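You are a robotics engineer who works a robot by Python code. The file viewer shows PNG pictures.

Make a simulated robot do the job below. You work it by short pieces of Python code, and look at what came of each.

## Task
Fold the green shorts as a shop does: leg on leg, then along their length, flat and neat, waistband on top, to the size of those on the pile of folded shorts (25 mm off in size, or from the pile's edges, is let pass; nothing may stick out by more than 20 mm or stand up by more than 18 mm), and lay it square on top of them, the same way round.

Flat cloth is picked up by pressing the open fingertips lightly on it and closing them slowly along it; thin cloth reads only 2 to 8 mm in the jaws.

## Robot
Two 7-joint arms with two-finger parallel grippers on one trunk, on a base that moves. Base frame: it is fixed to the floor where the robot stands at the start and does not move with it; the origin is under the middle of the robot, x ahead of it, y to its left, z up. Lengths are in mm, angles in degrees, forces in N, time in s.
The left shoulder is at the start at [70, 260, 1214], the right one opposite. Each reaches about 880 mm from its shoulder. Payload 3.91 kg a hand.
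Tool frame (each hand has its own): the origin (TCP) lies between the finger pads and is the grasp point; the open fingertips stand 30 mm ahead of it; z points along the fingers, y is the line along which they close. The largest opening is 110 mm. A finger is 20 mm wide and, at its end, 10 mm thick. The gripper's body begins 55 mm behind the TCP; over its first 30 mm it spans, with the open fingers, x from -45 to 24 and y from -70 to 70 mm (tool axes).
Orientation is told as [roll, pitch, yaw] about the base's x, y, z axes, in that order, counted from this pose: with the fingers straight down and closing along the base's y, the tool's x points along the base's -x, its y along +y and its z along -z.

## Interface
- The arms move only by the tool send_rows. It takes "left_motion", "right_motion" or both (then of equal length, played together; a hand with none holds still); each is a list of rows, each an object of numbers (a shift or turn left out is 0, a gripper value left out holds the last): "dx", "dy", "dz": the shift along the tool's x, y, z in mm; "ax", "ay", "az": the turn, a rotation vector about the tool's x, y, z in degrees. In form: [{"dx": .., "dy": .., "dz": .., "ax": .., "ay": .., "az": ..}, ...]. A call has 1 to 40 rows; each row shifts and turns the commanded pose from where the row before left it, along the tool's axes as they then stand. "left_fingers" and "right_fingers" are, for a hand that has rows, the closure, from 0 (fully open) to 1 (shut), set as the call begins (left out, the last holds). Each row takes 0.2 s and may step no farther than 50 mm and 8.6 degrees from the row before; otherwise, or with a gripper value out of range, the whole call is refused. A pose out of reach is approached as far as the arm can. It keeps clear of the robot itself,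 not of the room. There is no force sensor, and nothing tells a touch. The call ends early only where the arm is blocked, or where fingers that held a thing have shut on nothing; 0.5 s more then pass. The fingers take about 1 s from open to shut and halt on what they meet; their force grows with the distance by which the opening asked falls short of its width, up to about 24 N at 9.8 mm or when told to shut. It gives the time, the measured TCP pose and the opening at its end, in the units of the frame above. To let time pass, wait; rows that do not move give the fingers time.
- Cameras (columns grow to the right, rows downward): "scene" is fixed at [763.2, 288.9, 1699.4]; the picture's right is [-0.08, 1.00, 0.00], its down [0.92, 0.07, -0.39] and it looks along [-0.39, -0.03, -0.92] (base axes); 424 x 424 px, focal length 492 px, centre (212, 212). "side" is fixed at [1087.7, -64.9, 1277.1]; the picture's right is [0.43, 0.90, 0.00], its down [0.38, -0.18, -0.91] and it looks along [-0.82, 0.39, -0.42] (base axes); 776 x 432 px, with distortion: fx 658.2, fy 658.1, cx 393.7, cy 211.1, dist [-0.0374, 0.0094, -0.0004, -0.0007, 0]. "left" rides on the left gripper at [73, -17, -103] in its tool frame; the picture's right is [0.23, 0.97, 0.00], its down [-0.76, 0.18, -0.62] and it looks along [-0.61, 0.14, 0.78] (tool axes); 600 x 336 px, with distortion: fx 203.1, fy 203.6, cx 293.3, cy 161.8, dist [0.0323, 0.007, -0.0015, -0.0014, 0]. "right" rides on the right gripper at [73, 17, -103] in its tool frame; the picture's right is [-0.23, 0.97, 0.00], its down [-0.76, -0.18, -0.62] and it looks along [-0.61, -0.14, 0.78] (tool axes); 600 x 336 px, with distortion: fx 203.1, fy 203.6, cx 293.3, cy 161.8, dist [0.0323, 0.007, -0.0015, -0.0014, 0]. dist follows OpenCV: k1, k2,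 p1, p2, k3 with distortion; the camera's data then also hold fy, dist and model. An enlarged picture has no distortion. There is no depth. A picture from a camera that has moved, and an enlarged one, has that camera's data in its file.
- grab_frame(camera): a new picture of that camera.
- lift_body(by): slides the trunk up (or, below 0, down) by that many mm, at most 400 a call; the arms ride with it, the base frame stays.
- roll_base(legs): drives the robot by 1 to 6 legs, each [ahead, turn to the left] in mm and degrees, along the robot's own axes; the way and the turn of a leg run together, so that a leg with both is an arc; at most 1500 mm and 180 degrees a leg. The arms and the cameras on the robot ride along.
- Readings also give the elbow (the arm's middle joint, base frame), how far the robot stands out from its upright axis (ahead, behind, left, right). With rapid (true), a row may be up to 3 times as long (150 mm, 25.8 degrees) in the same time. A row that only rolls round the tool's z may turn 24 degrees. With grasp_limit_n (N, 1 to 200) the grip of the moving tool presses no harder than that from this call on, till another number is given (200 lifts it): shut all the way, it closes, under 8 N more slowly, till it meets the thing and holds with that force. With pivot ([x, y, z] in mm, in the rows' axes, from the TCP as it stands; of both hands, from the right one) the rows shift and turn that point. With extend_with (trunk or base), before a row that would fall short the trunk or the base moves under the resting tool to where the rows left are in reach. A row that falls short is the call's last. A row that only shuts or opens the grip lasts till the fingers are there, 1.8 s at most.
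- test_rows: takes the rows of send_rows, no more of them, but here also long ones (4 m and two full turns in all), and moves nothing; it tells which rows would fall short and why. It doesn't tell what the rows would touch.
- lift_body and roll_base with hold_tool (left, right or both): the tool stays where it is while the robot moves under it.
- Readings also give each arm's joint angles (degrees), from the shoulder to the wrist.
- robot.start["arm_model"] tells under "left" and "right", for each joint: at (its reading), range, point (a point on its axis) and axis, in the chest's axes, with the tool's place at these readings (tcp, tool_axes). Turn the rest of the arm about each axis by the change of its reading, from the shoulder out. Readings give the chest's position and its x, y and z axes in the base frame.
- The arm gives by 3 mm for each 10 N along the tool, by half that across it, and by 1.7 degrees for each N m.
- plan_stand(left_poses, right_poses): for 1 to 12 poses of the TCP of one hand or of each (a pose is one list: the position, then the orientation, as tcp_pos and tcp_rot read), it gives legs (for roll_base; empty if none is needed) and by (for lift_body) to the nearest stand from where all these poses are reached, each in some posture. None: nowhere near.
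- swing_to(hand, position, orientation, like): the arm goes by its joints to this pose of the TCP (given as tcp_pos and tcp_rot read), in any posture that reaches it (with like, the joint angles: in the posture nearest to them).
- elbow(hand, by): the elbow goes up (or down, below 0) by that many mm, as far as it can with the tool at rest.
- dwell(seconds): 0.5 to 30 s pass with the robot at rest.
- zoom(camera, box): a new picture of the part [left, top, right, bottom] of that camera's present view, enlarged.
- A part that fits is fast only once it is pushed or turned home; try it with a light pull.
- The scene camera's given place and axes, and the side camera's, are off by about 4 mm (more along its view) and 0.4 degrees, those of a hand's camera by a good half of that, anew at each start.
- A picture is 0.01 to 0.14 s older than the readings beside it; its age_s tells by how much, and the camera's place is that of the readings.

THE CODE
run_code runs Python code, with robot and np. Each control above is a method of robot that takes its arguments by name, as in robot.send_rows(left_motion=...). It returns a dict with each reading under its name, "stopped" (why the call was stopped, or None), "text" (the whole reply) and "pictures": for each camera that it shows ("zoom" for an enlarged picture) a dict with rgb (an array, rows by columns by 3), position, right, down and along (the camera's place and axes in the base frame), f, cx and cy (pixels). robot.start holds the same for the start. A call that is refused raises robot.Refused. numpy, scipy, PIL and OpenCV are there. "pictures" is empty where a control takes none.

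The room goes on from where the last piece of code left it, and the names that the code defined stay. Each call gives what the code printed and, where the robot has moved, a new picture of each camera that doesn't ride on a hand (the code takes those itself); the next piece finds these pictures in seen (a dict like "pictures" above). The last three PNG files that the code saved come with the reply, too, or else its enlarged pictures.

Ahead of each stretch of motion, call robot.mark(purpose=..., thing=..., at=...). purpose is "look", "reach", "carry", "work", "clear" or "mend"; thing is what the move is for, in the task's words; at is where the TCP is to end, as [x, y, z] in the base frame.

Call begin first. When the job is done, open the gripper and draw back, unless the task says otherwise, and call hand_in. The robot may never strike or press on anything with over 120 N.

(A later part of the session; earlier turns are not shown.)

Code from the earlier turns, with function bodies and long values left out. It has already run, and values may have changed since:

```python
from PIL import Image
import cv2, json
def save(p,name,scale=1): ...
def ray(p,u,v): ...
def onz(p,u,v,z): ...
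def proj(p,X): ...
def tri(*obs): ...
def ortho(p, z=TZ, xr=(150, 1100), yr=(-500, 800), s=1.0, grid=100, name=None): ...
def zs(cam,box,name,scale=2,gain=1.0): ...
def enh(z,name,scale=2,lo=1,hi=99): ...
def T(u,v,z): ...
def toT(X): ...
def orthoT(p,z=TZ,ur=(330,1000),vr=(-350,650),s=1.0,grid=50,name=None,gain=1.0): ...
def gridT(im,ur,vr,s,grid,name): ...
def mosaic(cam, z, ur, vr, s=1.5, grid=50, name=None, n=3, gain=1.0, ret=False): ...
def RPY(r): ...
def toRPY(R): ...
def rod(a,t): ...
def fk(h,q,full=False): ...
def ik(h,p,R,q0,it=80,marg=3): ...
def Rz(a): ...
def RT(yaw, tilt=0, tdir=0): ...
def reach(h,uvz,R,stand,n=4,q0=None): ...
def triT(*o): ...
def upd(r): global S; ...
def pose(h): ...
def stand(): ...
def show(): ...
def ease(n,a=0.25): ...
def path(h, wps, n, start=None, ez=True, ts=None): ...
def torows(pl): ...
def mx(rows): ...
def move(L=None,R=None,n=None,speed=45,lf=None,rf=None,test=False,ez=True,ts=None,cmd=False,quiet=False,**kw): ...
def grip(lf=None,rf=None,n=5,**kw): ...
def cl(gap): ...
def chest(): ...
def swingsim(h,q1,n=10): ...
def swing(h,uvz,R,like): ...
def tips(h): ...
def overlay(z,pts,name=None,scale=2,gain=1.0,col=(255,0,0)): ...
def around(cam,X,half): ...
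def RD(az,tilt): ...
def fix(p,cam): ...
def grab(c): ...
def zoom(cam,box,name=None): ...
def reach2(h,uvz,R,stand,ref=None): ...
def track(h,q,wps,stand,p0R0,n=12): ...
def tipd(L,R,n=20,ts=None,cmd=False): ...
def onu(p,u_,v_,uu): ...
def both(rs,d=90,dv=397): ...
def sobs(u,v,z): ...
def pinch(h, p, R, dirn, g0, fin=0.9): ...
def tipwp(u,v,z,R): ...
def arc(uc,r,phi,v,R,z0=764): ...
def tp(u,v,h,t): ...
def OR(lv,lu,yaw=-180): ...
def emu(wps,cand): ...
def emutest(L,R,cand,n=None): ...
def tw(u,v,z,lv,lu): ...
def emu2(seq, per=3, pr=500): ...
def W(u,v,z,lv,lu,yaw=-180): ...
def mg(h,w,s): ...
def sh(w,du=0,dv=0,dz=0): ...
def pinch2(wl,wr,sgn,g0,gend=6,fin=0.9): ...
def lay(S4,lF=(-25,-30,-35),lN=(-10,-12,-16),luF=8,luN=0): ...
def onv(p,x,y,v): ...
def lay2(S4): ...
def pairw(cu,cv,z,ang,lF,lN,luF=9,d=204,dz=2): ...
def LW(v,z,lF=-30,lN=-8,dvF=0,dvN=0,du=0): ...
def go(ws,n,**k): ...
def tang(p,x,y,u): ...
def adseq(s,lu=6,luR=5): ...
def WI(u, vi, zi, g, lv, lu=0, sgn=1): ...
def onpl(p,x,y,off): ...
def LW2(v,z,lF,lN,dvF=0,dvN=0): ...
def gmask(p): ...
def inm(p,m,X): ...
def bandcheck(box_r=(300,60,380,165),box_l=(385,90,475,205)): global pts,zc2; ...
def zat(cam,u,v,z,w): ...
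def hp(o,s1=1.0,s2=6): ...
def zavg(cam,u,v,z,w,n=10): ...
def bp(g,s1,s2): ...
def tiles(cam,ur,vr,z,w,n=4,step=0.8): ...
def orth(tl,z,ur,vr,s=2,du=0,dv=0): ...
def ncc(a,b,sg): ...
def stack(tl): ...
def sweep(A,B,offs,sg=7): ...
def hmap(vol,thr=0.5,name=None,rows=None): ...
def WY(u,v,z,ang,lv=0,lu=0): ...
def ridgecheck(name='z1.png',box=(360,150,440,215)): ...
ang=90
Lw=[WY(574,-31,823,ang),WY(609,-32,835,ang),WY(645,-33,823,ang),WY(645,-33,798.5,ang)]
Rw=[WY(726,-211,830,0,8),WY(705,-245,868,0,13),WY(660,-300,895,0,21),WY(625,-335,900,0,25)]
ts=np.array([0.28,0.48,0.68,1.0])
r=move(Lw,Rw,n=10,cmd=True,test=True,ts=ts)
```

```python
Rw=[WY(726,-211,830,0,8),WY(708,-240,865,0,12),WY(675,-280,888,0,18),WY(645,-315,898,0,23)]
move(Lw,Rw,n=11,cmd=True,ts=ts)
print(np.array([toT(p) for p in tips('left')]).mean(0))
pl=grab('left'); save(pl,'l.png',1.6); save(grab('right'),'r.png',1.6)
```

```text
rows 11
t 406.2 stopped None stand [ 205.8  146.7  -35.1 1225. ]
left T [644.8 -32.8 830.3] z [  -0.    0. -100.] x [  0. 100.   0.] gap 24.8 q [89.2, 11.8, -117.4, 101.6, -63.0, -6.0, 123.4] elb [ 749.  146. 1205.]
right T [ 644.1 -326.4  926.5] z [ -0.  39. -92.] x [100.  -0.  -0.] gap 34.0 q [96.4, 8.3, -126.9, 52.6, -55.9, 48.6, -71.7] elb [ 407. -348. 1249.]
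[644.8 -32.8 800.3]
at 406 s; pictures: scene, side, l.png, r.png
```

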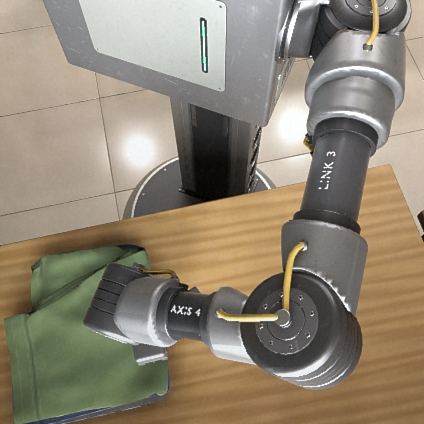

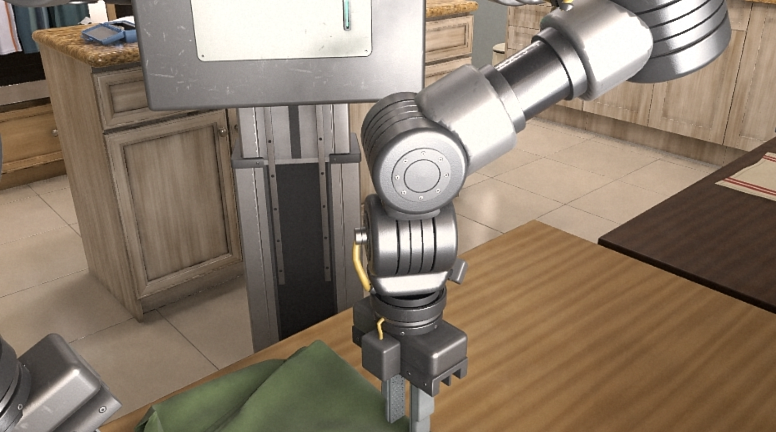

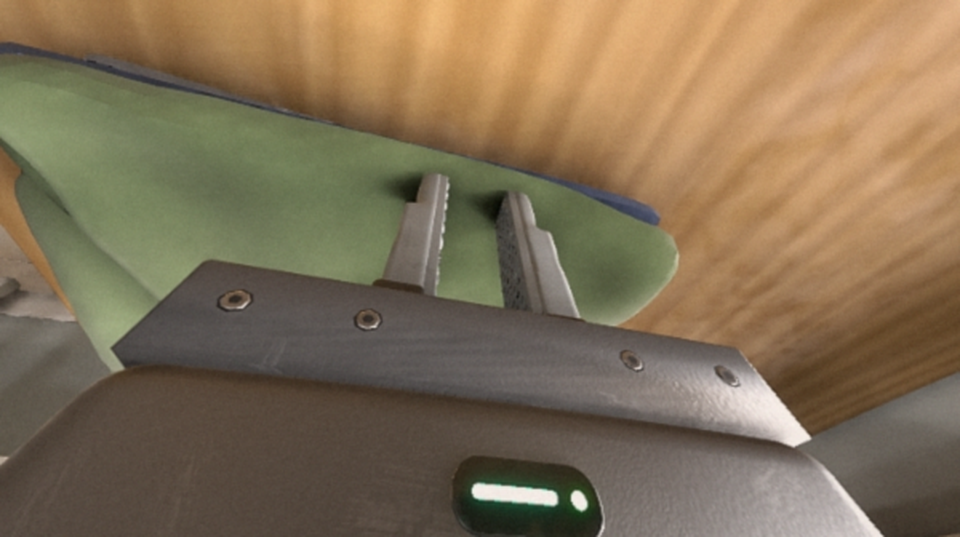

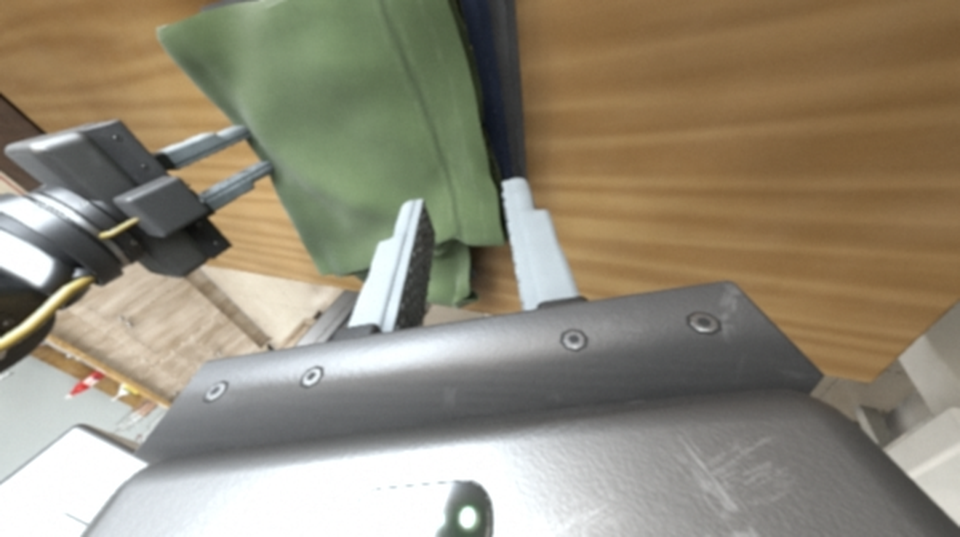

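```python
Lw=[WY(646,-33,823,ang),WY(681,-35,838,ang),WY(717,-37,826,ang),WY(717,-37,798.5,ang)]
robot.mark(purpose='work',thing='green shorts (fold)',at=list(T(*Lw[-1][0])))
move(Lw,None,n=10,cmd=True,ts=np.array([0.28,0.47,0.66,1.0]))
print(np.array([toT(p) for p in tips('left')]).mean(0))
pl=grab('left'); save(pl,'l.png',1.6); zs('right',(70,0,250,110),'z1.png',1.8,1.1)
```

```text
rows 10
t 408.6 stopped None stand [ 205.8  146.7  -35.1 1222.6]
left T [716.7 -37.3 833. ] z [   0.    0. -100.] x [ -0. 100.   0.] gap 25.4 q [90.6, 14.8, -118.9, 90.5, -61.3, 0.3, 110.7] elb [ 759.  164. 1211.]
right T [ 643.3 -326.2  927.1] z [ -0.  39. -92.] x [100.  -0.  -0.] gap 34.0 q [96.8, 8.4, -127.2, 53.0, -55.5, 48.8, -71.2] elb [ 407. -348. 1249.]
OFF left [-0.3 -0.3  4.5]
[716.8 -37.3 803. ]
at 409 s; pictures: scene, side, l.png, z1.png
```

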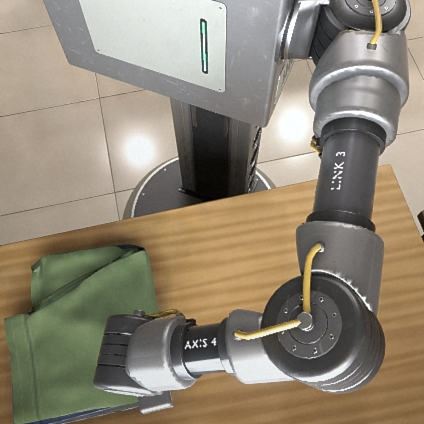

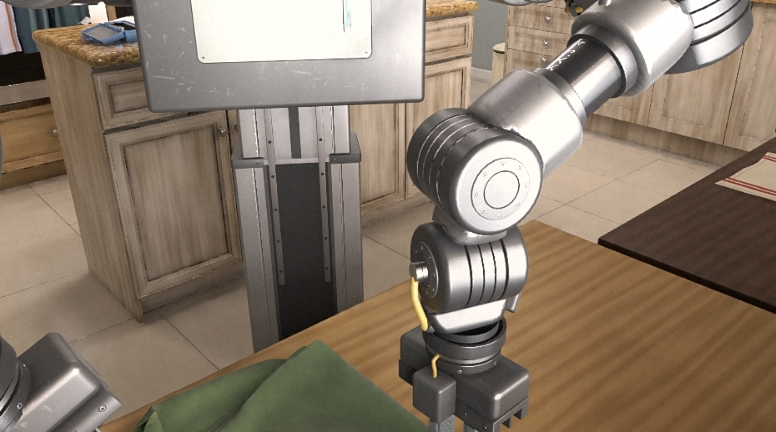

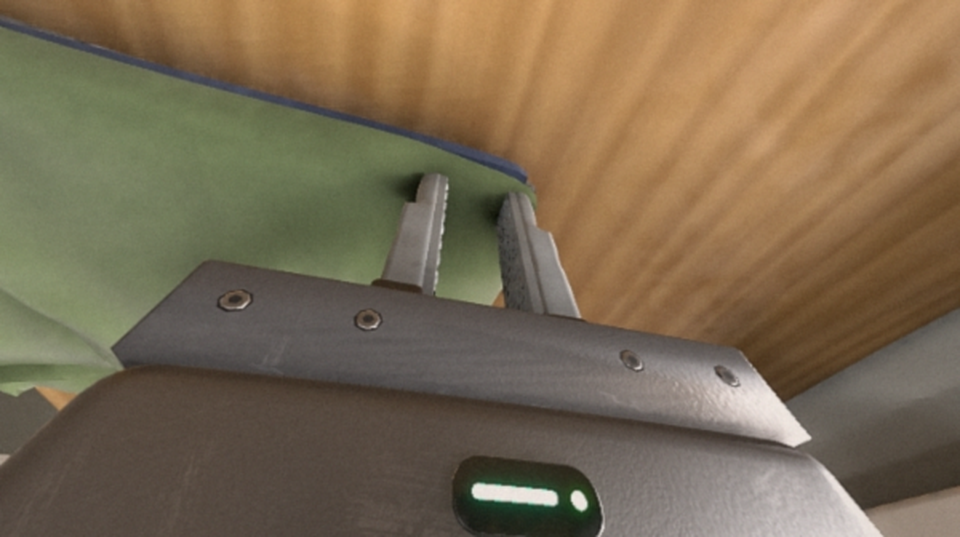

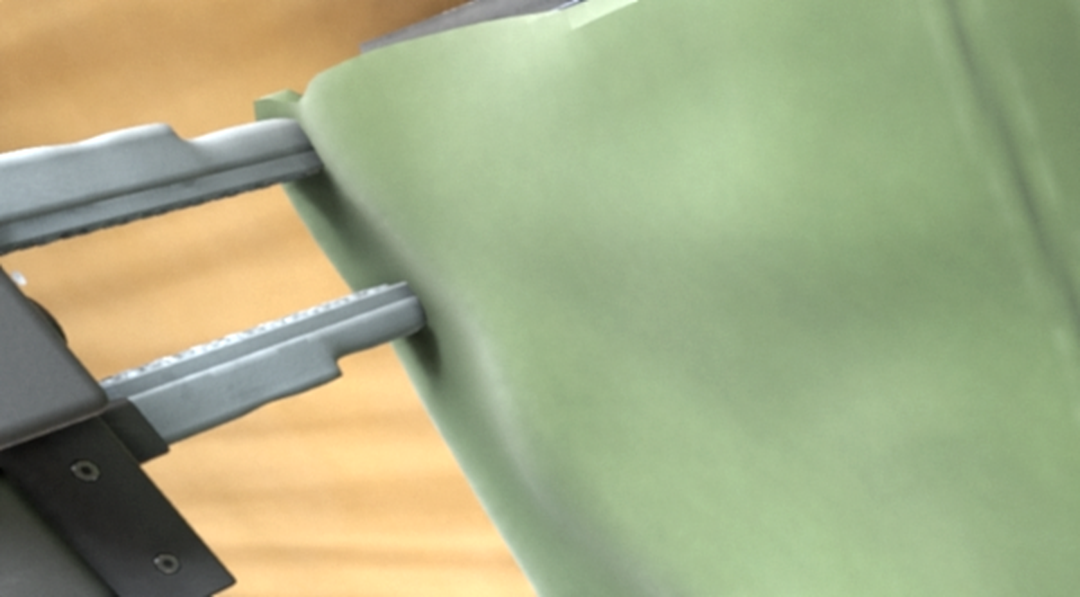

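```python
Lw=[WY(717,-37,832,ang),WY(712,15,862,ang,0,-16),WY(700,75,866,ang,0,-33),WY(690,120,862,ang,0,-45)]
Rw=[WY(620,-345,915,0,23),WY(590,-385,935,0,22)]
robot.mark(purpose='clear',thing='green shorts',at=list(T(*Lw[-1][0])))
r=move(Lw,None,n=14,cmd=True,test=True)
r2=move(None,Rw,n=8,cmd=True,test=True)
```

```text
14 [22.1  4.3] every row is in reach
8 [14.2  0.3] every row is in reach
at 409 s; pictures: scene, side
```

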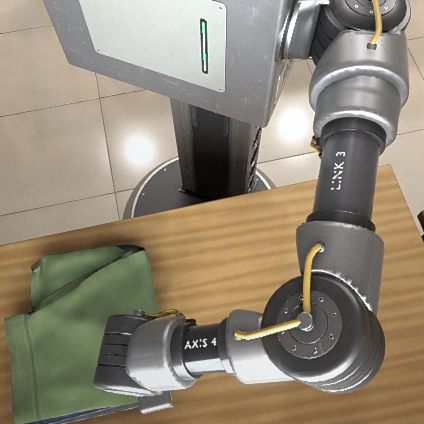

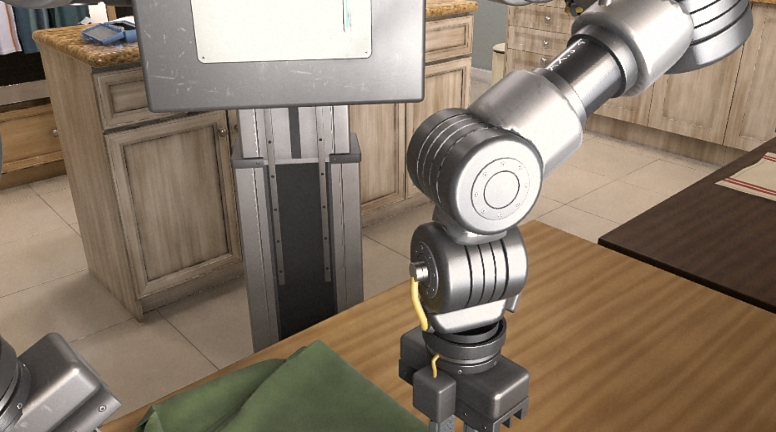

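```python
move(Lw[:1],None,n=3,cmd=True,quiet=True)
move(Lw[1:],Rw,n=9,cmd=True,lf=0,rf=0)
pl=grab('left'); save(pl,'l.png',1.6); save(grab('right'),'r.png',1.6)
mosaic('scene',805,(400,800),(-350,80),s=2.2,name='m.png',gain=1.2)
```

```text
rows 9
t 411.8 stopped None stand [ 205.8  146.7  -35.1 1226.7]
left T [689.3 141.4 883.8] z [  0. -70. -71.] x [ -0.  71. -70.] gap 110.0 q [75.6, 73.3, -115.5, 130.7, -13.6, -16.6, 67.2] elb [ 720.  537. 1180.]
right T [ 589.1 -396.3  964.1] z [ -0.  37. -93.] x [100.  -0.  -0.] gap 109.3 q [102.4, 17.8, -130.4, 59.6, -57.7, 49.7, -77.0] elb [ 359. -391. 1286.]
at 412 s; pictures: scene, side, l.png, r.png, m.png
```

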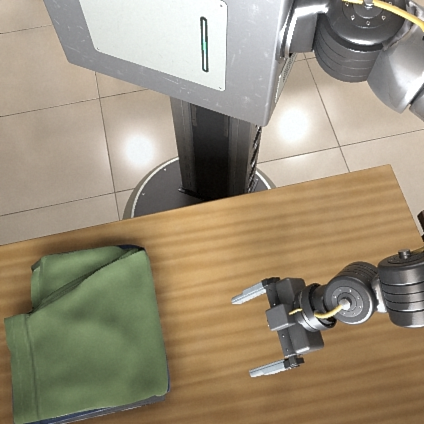

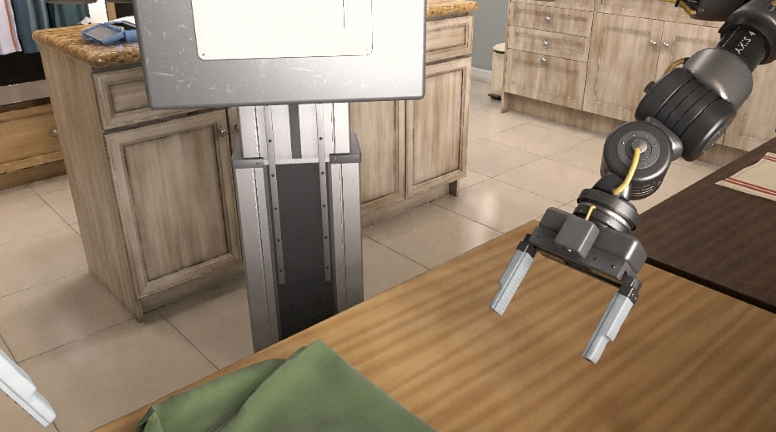

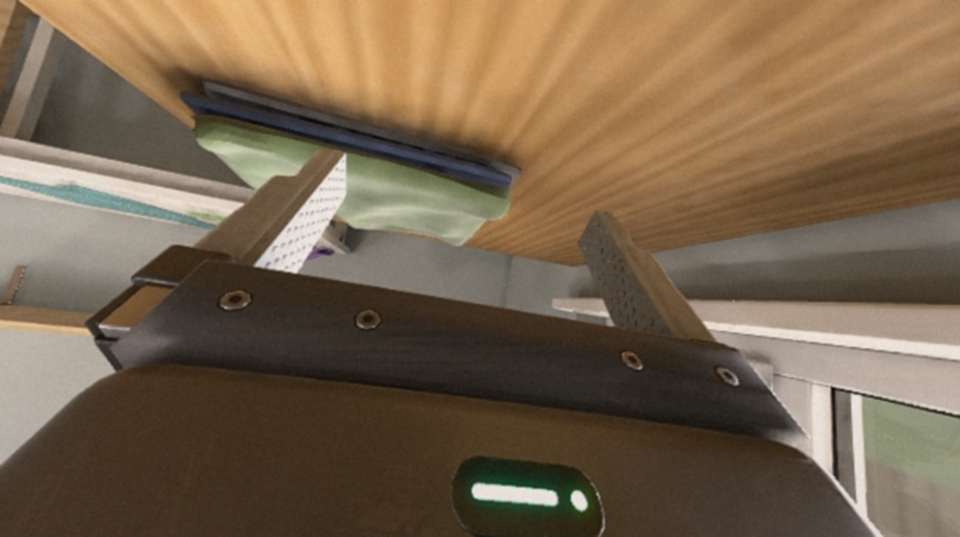

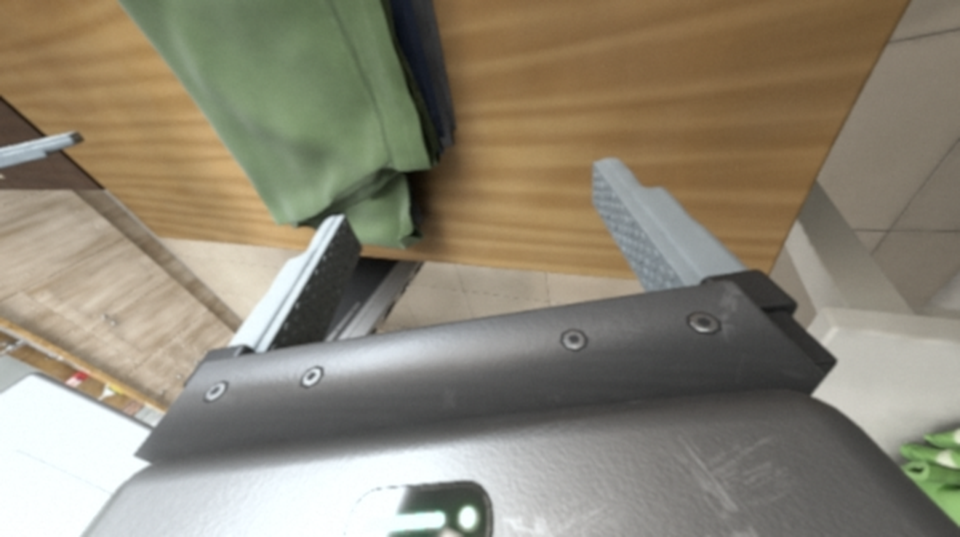

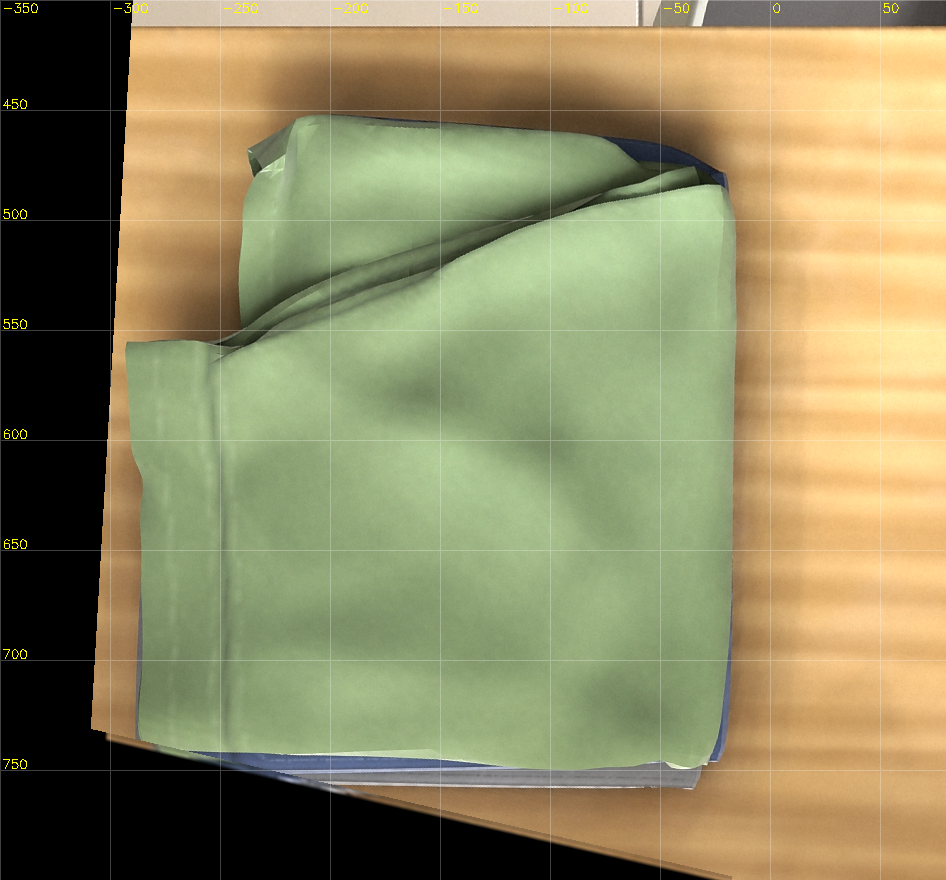

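```python
z_=zoom('left',[105,40,335,168]); print(toT(z_['position']))
im=cv2.resize(np.asarray(z_['rgb']).astype(np.uint8),None,fx=2.2,fy=2.2,interpolation=cv2.INTER_CUBIC).astype(float); im=(im*1.25).clip(0,255).astype(np.uint8).copy()
lines=[[(u,-287) for u in range(556,745,12)],[(u,-32) for u in range(485,750,12)],[(465,v) for v in range(-225,-80,15)]]
for line in lines:
  for z,c in [(787,(255,0,0)),(807,(255,255,0)),(819,(255,0,255))]:
    q=proj(z_,np.array([T(u,v,z) for u,v in line]))*2.2
    for a in q: cv2.circle(im,(int(a[0]),int(a[1])),2,c,-1)
Image.fromarray(im[::-1,::-1]).save('z1.png')
zs('left',(250,90,335,165),'z2.png',1.8,1.3)
zs('right',(170,40,310,165),'z3.png',1.8,1.3)
```

```text
[671.8 265.4 903.8]
at 412 s; pictures: z1.png, z2.png, z3.png
```

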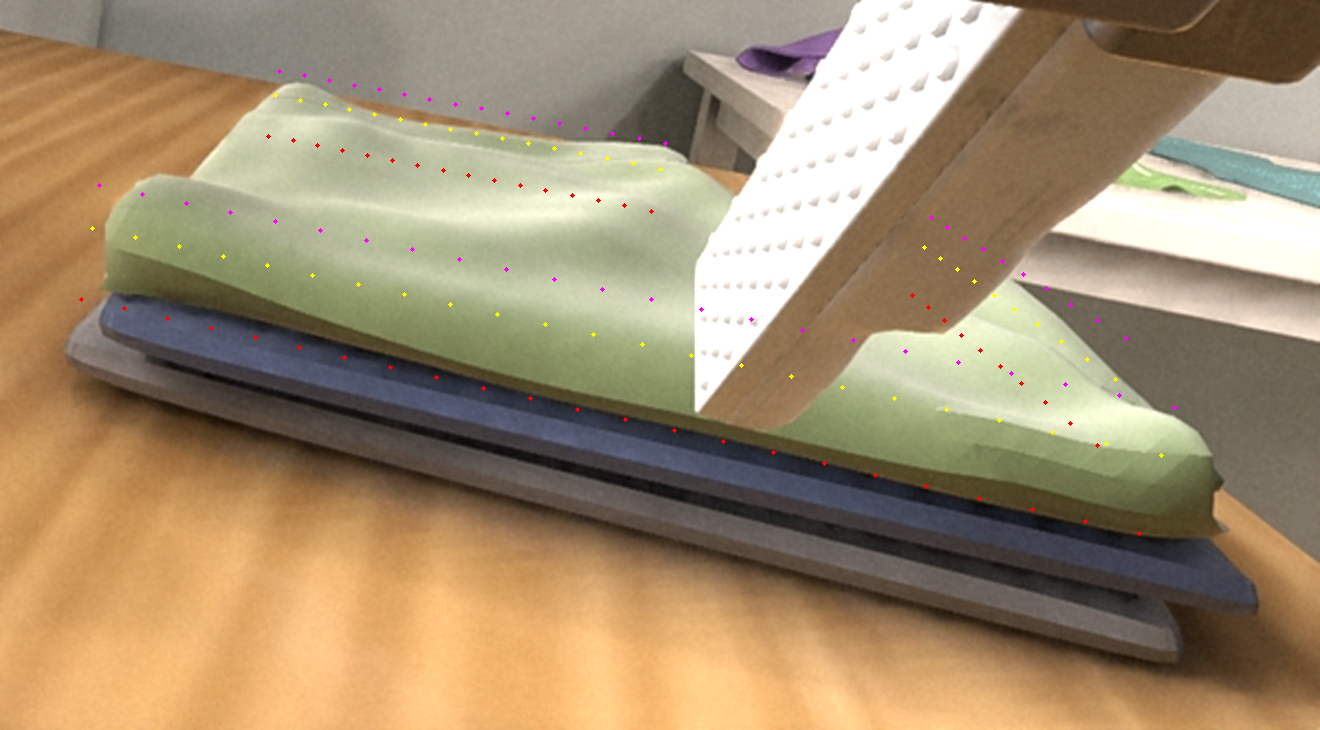

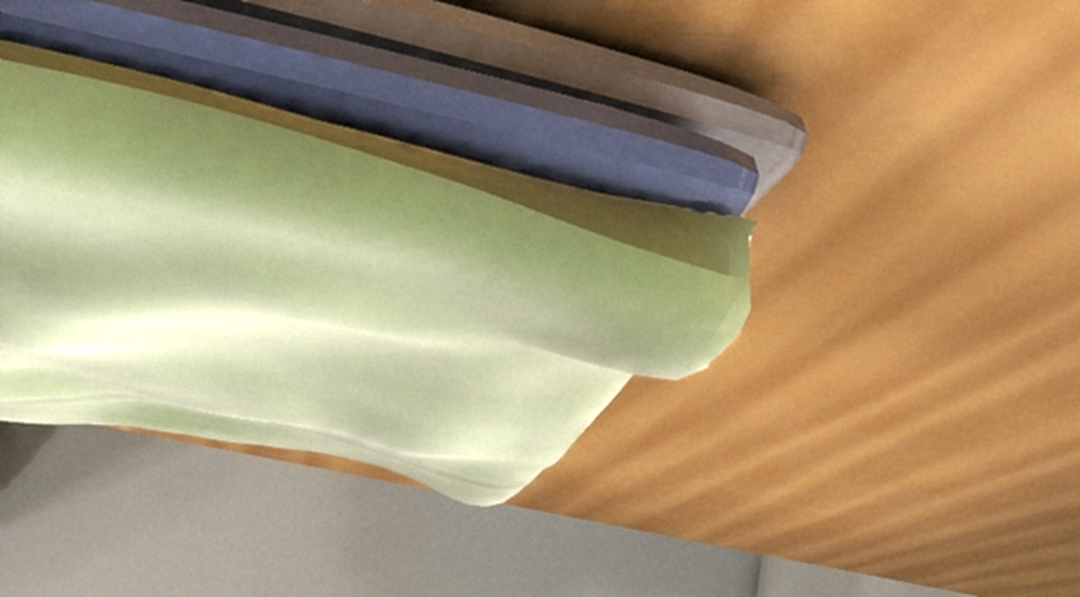

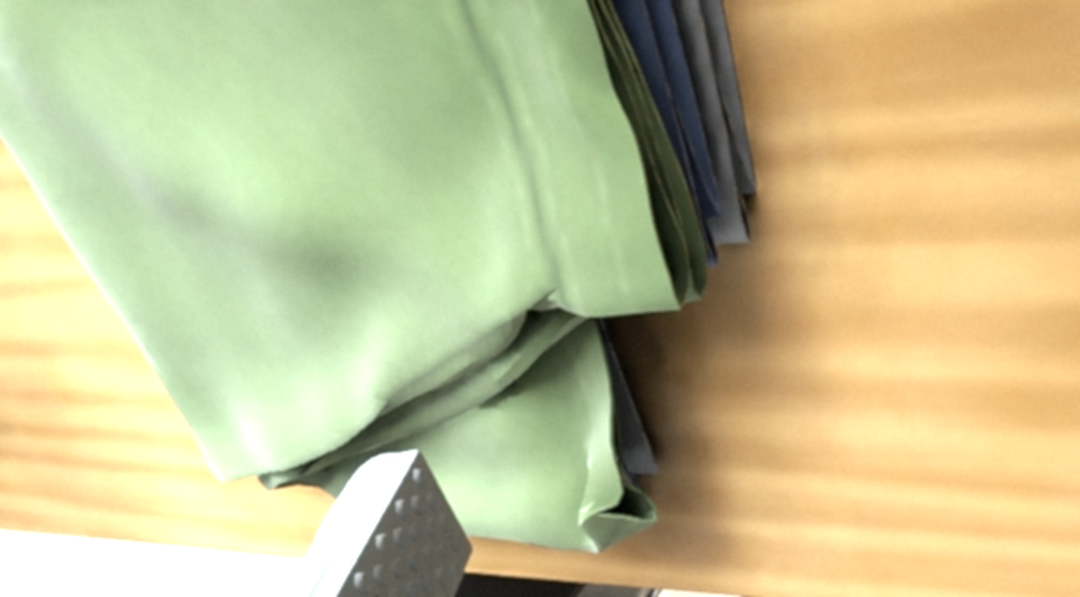

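```python
H_,W_=im.shape[:2]
def back(x,y): return ((W_-1-x)/2.2,(H_-1-y)/2.2)
for nm,xy,vs in [('far corner',(160,175),(-40,-48,-55)),('near corner',(1170,412),(-30,-40,-50)),('band near',(660,144),(-285,-260,-235)),('band far',(297,83),(-285,-255))]:
    print(nm,[onv(z_,*back(*xy),v) for v in vs])
b,_=mosaic('scene',805,(400,800),(-350,80),s=2.2,name='m.png',ret=True)
m=gmask({'rgb':b}); m=cv2.morphologyEx(m.astype(np.uint8),cv2.MORPH_OPEN,np.ones((5,5),np.uint8))
n_,lab,st,_=cv2.connectedComponentsWithStats(m); k=1+st[1:,4].argmax(); ys,xs=np.where(lab==k)
print('u',400+ys.min()/2.2,400+ys.max()/2.2,'v',-350+xs.min()/2.2,-350+xs.max()/2.2)
print(cv2.minAreaRect(np.c_[xs,ys].astype(np.float32)/2.2))
```

```text
far corner [array([734., -40., 823.]), array([736., -48., 821.]), array([738., -55., 819.])]
near corner [array([487., -30., 818.]), array([481., -40., 815.]), array([474., -50., 812.])]
band near [array([ 558., -285.,  818.]), array([ 564., -260.,  822.]), array([ 569., -235.,  826.])]
band far [array([ 726., -285.,  815.]), array([ 723., -255.,  820.])]
u 452.72727272727275 750.0 v -292.72727272727275 -16.363636363636374
((194.8081817626953, 201.1951904296875), (276.3195495605469, 295.8003234863281), 0.8519164323806763)
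at 412 s; pictures: m.png
```

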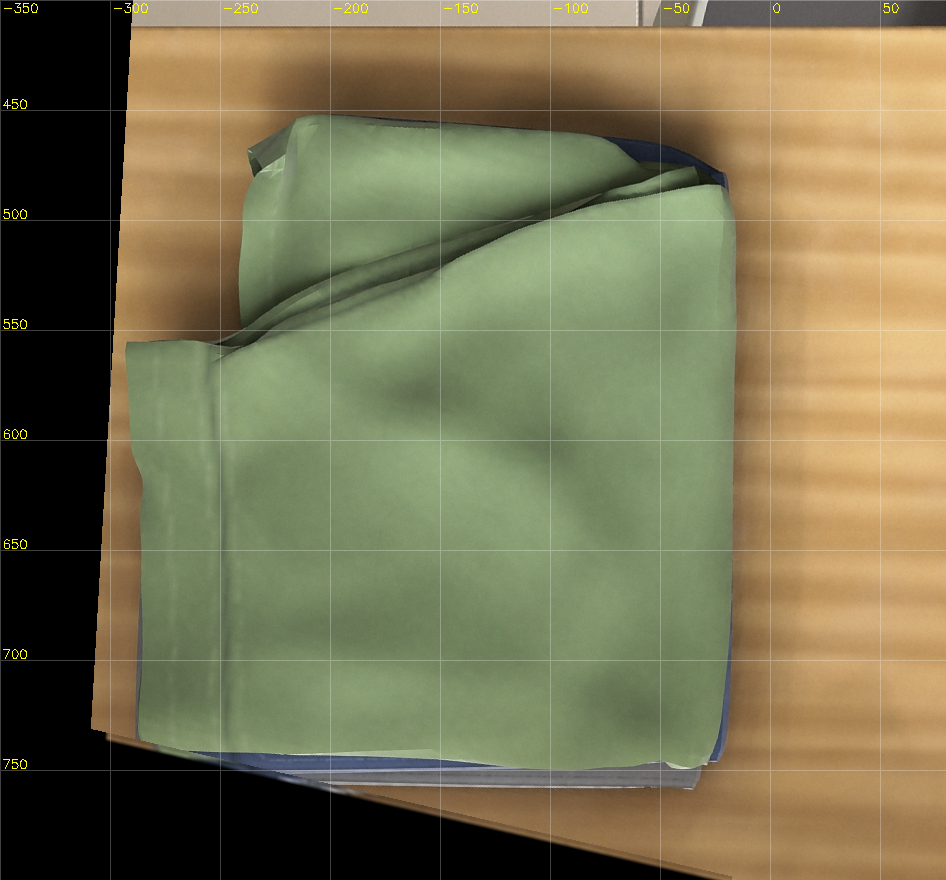

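Request:
hand_in()

```text
Handed in.
```

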